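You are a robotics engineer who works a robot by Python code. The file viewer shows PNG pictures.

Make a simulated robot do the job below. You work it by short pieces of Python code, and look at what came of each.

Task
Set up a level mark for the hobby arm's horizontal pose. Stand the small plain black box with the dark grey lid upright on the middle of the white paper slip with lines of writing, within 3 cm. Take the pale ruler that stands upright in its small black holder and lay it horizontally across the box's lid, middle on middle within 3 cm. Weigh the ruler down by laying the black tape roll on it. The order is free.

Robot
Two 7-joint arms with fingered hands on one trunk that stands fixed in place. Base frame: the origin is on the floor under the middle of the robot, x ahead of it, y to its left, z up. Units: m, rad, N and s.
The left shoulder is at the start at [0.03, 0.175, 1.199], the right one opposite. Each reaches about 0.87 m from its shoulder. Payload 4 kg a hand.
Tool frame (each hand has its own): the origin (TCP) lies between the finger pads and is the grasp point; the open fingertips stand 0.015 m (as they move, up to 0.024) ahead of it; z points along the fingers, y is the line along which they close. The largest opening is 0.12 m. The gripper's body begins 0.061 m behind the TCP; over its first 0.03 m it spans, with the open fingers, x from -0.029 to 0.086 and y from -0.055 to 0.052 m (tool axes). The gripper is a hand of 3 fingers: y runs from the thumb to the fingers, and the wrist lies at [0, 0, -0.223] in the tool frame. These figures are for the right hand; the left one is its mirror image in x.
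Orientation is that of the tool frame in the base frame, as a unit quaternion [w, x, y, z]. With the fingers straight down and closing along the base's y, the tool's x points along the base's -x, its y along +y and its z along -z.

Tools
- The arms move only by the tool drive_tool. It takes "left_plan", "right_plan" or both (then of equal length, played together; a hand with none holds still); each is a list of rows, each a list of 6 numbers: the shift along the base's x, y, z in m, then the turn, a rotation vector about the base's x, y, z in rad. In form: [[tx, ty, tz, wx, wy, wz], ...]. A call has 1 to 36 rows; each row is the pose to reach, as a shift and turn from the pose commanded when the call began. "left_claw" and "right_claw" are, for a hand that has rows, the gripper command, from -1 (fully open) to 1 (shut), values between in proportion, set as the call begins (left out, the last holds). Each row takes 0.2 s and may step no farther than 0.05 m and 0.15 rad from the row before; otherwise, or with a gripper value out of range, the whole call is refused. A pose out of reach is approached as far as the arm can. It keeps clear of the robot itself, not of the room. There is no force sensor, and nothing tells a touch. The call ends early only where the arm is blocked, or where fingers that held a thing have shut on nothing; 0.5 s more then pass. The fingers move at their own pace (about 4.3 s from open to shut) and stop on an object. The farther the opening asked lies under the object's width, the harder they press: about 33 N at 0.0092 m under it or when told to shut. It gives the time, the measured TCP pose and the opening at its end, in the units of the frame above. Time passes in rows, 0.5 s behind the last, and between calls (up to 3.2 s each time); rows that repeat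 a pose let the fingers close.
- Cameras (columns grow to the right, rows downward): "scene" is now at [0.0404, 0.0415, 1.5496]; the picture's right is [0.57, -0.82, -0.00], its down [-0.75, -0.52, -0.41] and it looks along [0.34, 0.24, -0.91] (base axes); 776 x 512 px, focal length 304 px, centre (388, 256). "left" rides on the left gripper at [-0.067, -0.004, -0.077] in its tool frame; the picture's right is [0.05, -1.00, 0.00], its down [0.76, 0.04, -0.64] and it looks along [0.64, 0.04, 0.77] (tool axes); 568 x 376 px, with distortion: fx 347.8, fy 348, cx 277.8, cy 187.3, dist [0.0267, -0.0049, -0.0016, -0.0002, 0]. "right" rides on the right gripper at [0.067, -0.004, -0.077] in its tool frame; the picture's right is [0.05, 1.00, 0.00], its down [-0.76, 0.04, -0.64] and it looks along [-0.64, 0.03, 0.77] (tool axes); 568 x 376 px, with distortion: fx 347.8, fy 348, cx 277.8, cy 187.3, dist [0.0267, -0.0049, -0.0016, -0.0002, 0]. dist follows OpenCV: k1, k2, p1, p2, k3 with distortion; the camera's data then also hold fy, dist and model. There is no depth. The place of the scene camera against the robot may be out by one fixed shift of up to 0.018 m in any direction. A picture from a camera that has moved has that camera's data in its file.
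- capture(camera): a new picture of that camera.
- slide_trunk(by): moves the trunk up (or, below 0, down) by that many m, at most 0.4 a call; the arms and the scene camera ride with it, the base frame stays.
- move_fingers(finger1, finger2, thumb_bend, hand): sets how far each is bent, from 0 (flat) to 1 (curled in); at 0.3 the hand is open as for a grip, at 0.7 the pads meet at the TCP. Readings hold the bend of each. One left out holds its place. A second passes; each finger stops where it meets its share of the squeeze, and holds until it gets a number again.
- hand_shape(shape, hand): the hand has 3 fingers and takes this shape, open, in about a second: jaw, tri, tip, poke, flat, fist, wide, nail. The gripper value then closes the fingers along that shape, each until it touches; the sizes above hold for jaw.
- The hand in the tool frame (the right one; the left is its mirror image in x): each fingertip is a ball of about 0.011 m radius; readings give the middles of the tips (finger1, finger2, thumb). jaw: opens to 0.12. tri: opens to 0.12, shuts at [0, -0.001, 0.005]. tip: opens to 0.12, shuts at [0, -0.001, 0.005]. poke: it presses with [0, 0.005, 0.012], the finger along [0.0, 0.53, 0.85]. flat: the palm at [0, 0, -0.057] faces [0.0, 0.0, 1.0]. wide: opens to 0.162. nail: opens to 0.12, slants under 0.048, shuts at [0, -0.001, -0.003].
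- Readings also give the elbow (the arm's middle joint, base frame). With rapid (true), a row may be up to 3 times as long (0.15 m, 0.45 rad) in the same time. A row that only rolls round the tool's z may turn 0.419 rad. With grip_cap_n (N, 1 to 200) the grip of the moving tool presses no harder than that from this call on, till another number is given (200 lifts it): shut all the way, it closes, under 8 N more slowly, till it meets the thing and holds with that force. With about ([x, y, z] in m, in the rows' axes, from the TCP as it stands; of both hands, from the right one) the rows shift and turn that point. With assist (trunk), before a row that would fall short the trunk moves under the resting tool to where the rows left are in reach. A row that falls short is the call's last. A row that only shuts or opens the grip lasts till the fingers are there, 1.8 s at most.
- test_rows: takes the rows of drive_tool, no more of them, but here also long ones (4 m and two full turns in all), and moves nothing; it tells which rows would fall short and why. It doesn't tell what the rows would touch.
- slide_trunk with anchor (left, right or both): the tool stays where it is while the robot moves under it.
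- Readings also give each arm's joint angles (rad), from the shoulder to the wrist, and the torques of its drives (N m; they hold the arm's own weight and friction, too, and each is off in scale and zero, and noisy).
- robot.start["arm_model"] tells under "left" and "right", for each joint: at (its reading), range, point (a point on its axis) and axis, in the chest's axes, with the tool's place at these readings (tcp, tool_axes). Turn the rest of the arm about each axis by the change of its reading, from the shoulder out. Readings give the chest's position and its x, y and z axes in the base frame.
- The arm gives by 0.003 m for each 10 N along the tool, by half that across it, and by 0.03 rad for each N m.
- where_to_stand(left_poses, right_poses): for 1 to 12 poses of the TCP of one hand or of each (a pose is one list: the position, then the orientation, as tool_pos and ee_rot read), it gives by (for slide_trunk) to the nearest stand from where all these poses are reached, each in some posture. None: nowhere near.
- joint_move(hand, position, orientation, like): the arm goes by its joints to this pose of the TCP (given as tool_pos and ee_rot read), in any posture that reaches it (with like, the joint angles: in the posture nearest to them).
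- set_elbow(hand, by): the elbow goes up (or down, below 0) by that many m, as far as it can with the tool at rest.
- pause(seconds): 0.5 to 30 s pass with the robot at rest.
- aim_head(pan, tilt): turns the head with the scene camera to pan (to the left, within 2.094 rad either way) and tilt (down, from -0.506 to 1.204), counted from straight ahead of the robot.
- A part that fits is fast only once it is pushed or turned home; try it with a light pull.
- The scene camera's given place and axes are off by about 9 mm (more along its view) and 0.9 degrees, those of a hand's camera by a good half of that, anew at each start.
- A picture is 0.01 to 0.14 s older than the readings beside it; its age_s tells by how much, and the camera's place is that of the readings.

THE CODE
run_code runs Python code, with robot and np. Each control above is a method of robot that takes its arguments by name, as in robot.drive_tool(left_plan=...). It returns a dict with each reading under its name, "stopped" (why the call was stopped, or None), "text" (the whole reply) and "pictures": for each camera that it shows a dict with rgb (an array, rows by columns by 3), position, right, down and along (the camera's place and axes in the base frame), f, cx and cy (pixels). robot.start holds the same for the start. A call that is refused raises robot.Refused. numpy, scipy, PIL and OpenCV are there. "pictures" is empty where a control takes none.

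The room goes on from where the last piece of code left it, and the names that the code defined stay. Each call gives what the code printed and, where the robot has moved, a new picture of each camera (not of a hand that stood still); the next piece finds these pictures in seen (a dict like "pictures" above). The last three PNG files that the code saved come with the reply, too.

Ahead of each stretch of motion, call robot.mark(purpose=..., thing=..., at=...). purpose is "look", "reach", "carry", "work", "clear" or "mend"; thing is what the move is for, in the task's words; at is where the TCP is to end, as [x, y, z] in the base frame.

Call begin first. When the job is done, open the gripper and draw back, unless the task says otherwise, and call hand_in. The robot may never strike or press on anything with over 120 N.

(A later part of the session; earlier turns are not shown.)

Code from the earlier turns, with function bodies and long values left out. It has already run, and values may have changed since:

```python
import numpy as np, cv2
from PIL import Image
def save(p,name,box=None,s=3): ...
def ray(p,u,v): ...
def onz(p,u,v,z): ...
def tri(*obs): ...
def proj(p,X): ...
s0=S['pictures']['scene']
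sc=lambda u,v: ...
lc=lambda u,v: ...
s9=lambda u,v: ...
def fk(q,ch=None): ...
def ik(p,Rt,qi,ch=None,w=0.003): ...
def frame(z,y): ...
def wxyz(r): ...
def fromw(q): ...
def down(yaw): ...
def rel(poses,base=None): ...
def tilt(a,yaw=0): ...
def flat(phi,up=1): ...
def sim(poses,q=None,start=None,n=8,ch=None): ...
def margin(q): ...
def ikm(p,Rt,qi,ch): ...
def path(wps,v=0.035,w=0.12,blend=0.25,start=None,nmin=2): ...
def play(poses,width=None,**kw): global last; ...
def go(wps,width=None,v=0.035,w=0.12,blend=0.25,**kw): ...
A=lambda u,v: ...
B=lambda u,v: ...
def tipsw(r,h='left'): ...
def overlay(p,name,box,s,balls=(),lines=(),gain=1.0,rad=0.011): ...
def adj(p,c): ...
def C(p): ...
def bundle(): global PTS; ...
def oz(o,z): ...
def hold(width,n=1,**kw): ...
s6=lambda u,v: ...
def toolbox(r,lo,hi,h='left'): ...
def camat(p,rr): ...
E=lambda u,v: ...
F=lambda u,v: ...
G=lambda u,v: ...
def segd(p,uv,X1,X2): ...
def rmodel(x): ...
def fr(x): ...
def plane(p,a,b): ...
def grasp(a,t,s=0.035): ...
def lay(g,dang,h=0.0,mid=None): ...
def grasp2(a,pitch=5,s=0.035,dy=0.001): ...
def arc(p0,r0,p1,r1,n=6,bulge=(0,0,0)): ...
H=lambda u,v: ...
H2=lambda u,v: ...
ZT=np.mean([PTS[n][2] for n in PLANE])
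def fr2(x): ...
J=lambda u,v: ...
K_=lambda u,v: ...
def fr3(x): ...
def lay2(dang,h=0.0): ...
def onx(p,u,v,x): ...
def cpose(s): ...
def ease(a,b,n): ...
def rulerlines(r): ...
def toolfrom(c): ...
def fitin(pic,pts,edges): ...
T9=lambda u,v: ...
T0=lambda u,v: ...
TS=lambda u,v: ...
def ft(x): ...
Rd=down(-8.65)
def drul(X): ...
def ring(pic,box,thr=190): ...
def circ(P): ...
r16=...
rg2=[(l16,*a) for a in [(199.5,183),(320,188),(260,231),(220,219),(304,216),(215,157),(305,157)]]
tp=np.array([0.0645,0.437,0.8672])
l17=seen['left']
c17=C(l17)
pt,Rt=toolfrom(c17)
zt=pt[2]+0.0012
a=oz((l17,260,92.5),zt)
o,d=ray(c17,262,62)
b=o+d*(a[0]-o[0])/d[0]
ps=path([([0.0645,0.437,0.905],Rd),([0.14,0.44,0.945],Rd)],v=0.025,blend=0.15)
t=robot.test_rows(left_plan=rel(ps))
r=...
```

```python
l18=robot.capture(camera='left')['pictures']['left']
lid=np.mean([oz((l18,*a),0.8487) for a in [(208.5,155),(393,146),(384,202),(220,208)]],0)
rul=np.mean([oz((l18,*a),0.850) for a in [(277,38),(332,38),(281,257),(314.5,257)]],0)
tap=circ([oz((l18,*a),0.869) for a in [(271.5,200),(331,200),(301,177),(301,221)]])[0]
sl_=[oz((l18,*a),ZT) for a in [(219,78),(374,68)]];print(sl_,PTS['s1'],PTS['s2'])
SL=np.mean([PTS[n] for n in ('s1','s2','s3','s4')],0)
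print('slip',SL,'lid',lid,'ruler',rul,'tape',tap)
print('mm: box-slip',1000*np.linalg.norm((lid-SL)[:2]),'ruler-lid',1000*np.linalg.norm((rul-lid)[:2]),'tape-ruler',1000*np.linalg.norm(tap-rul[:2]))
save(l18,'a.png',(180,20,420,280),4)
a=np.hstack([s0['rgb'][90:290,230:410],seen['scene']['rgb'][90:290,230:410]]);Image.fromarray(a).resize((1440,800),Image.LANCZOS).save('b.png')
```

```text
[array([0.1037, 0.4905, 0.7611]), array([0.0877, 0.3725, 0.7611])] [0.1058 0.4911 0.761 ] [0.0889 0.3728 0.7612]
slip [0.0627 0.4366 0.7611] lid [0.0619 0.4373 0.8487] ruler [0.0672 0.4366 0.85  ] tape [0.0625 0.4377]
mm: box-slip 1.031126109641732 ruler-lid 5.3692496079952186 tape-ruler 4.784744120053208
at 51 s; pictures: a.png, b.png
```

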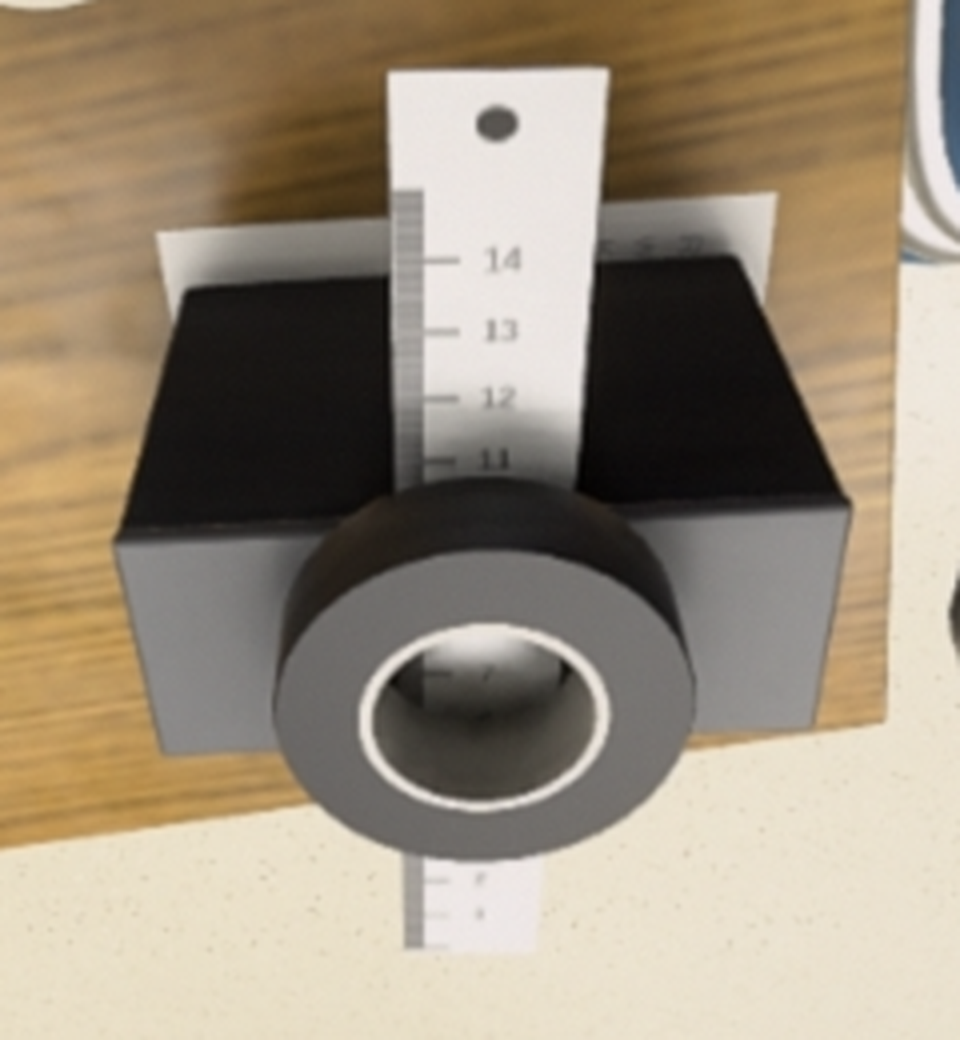

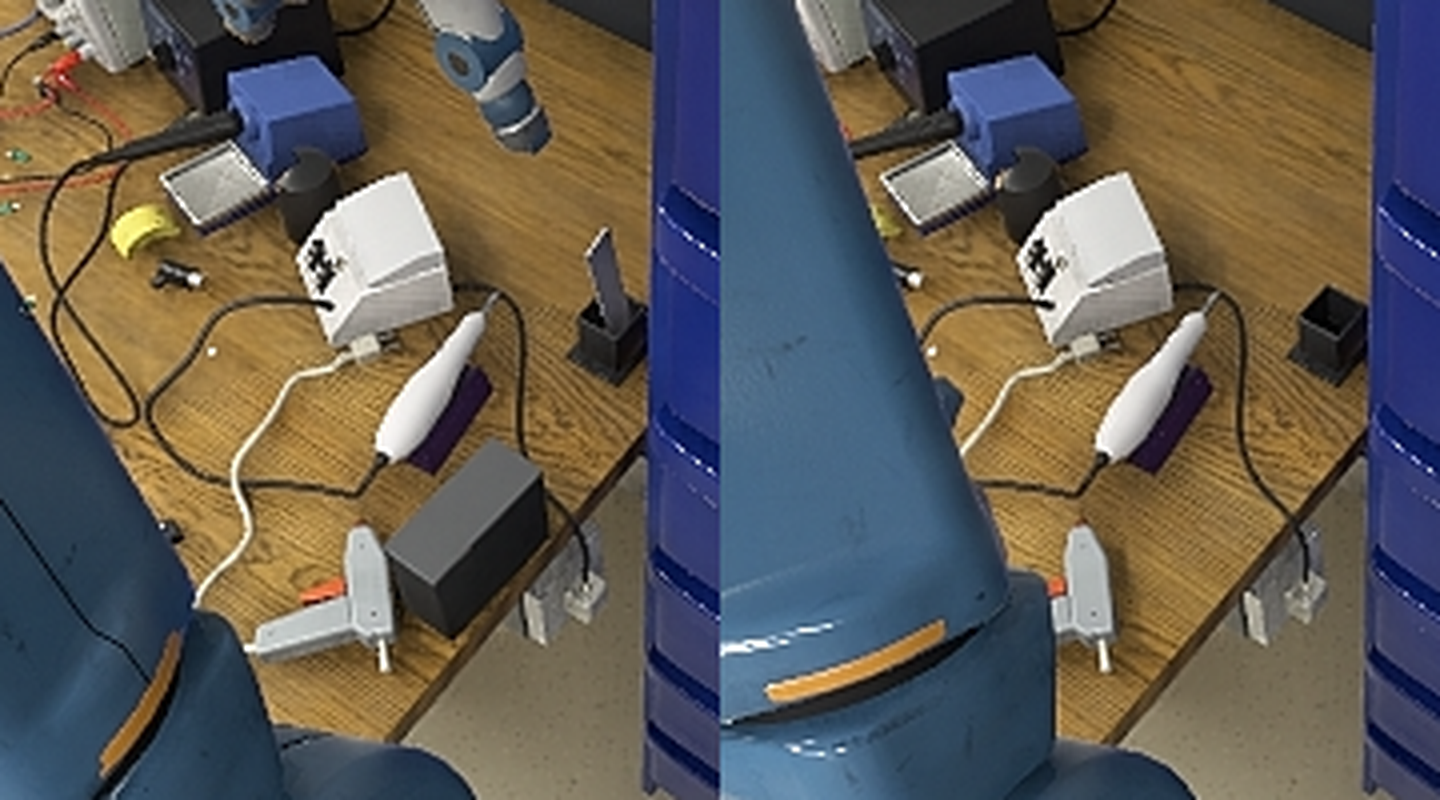

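Request:
hand_in()

```text
Handed in.
```

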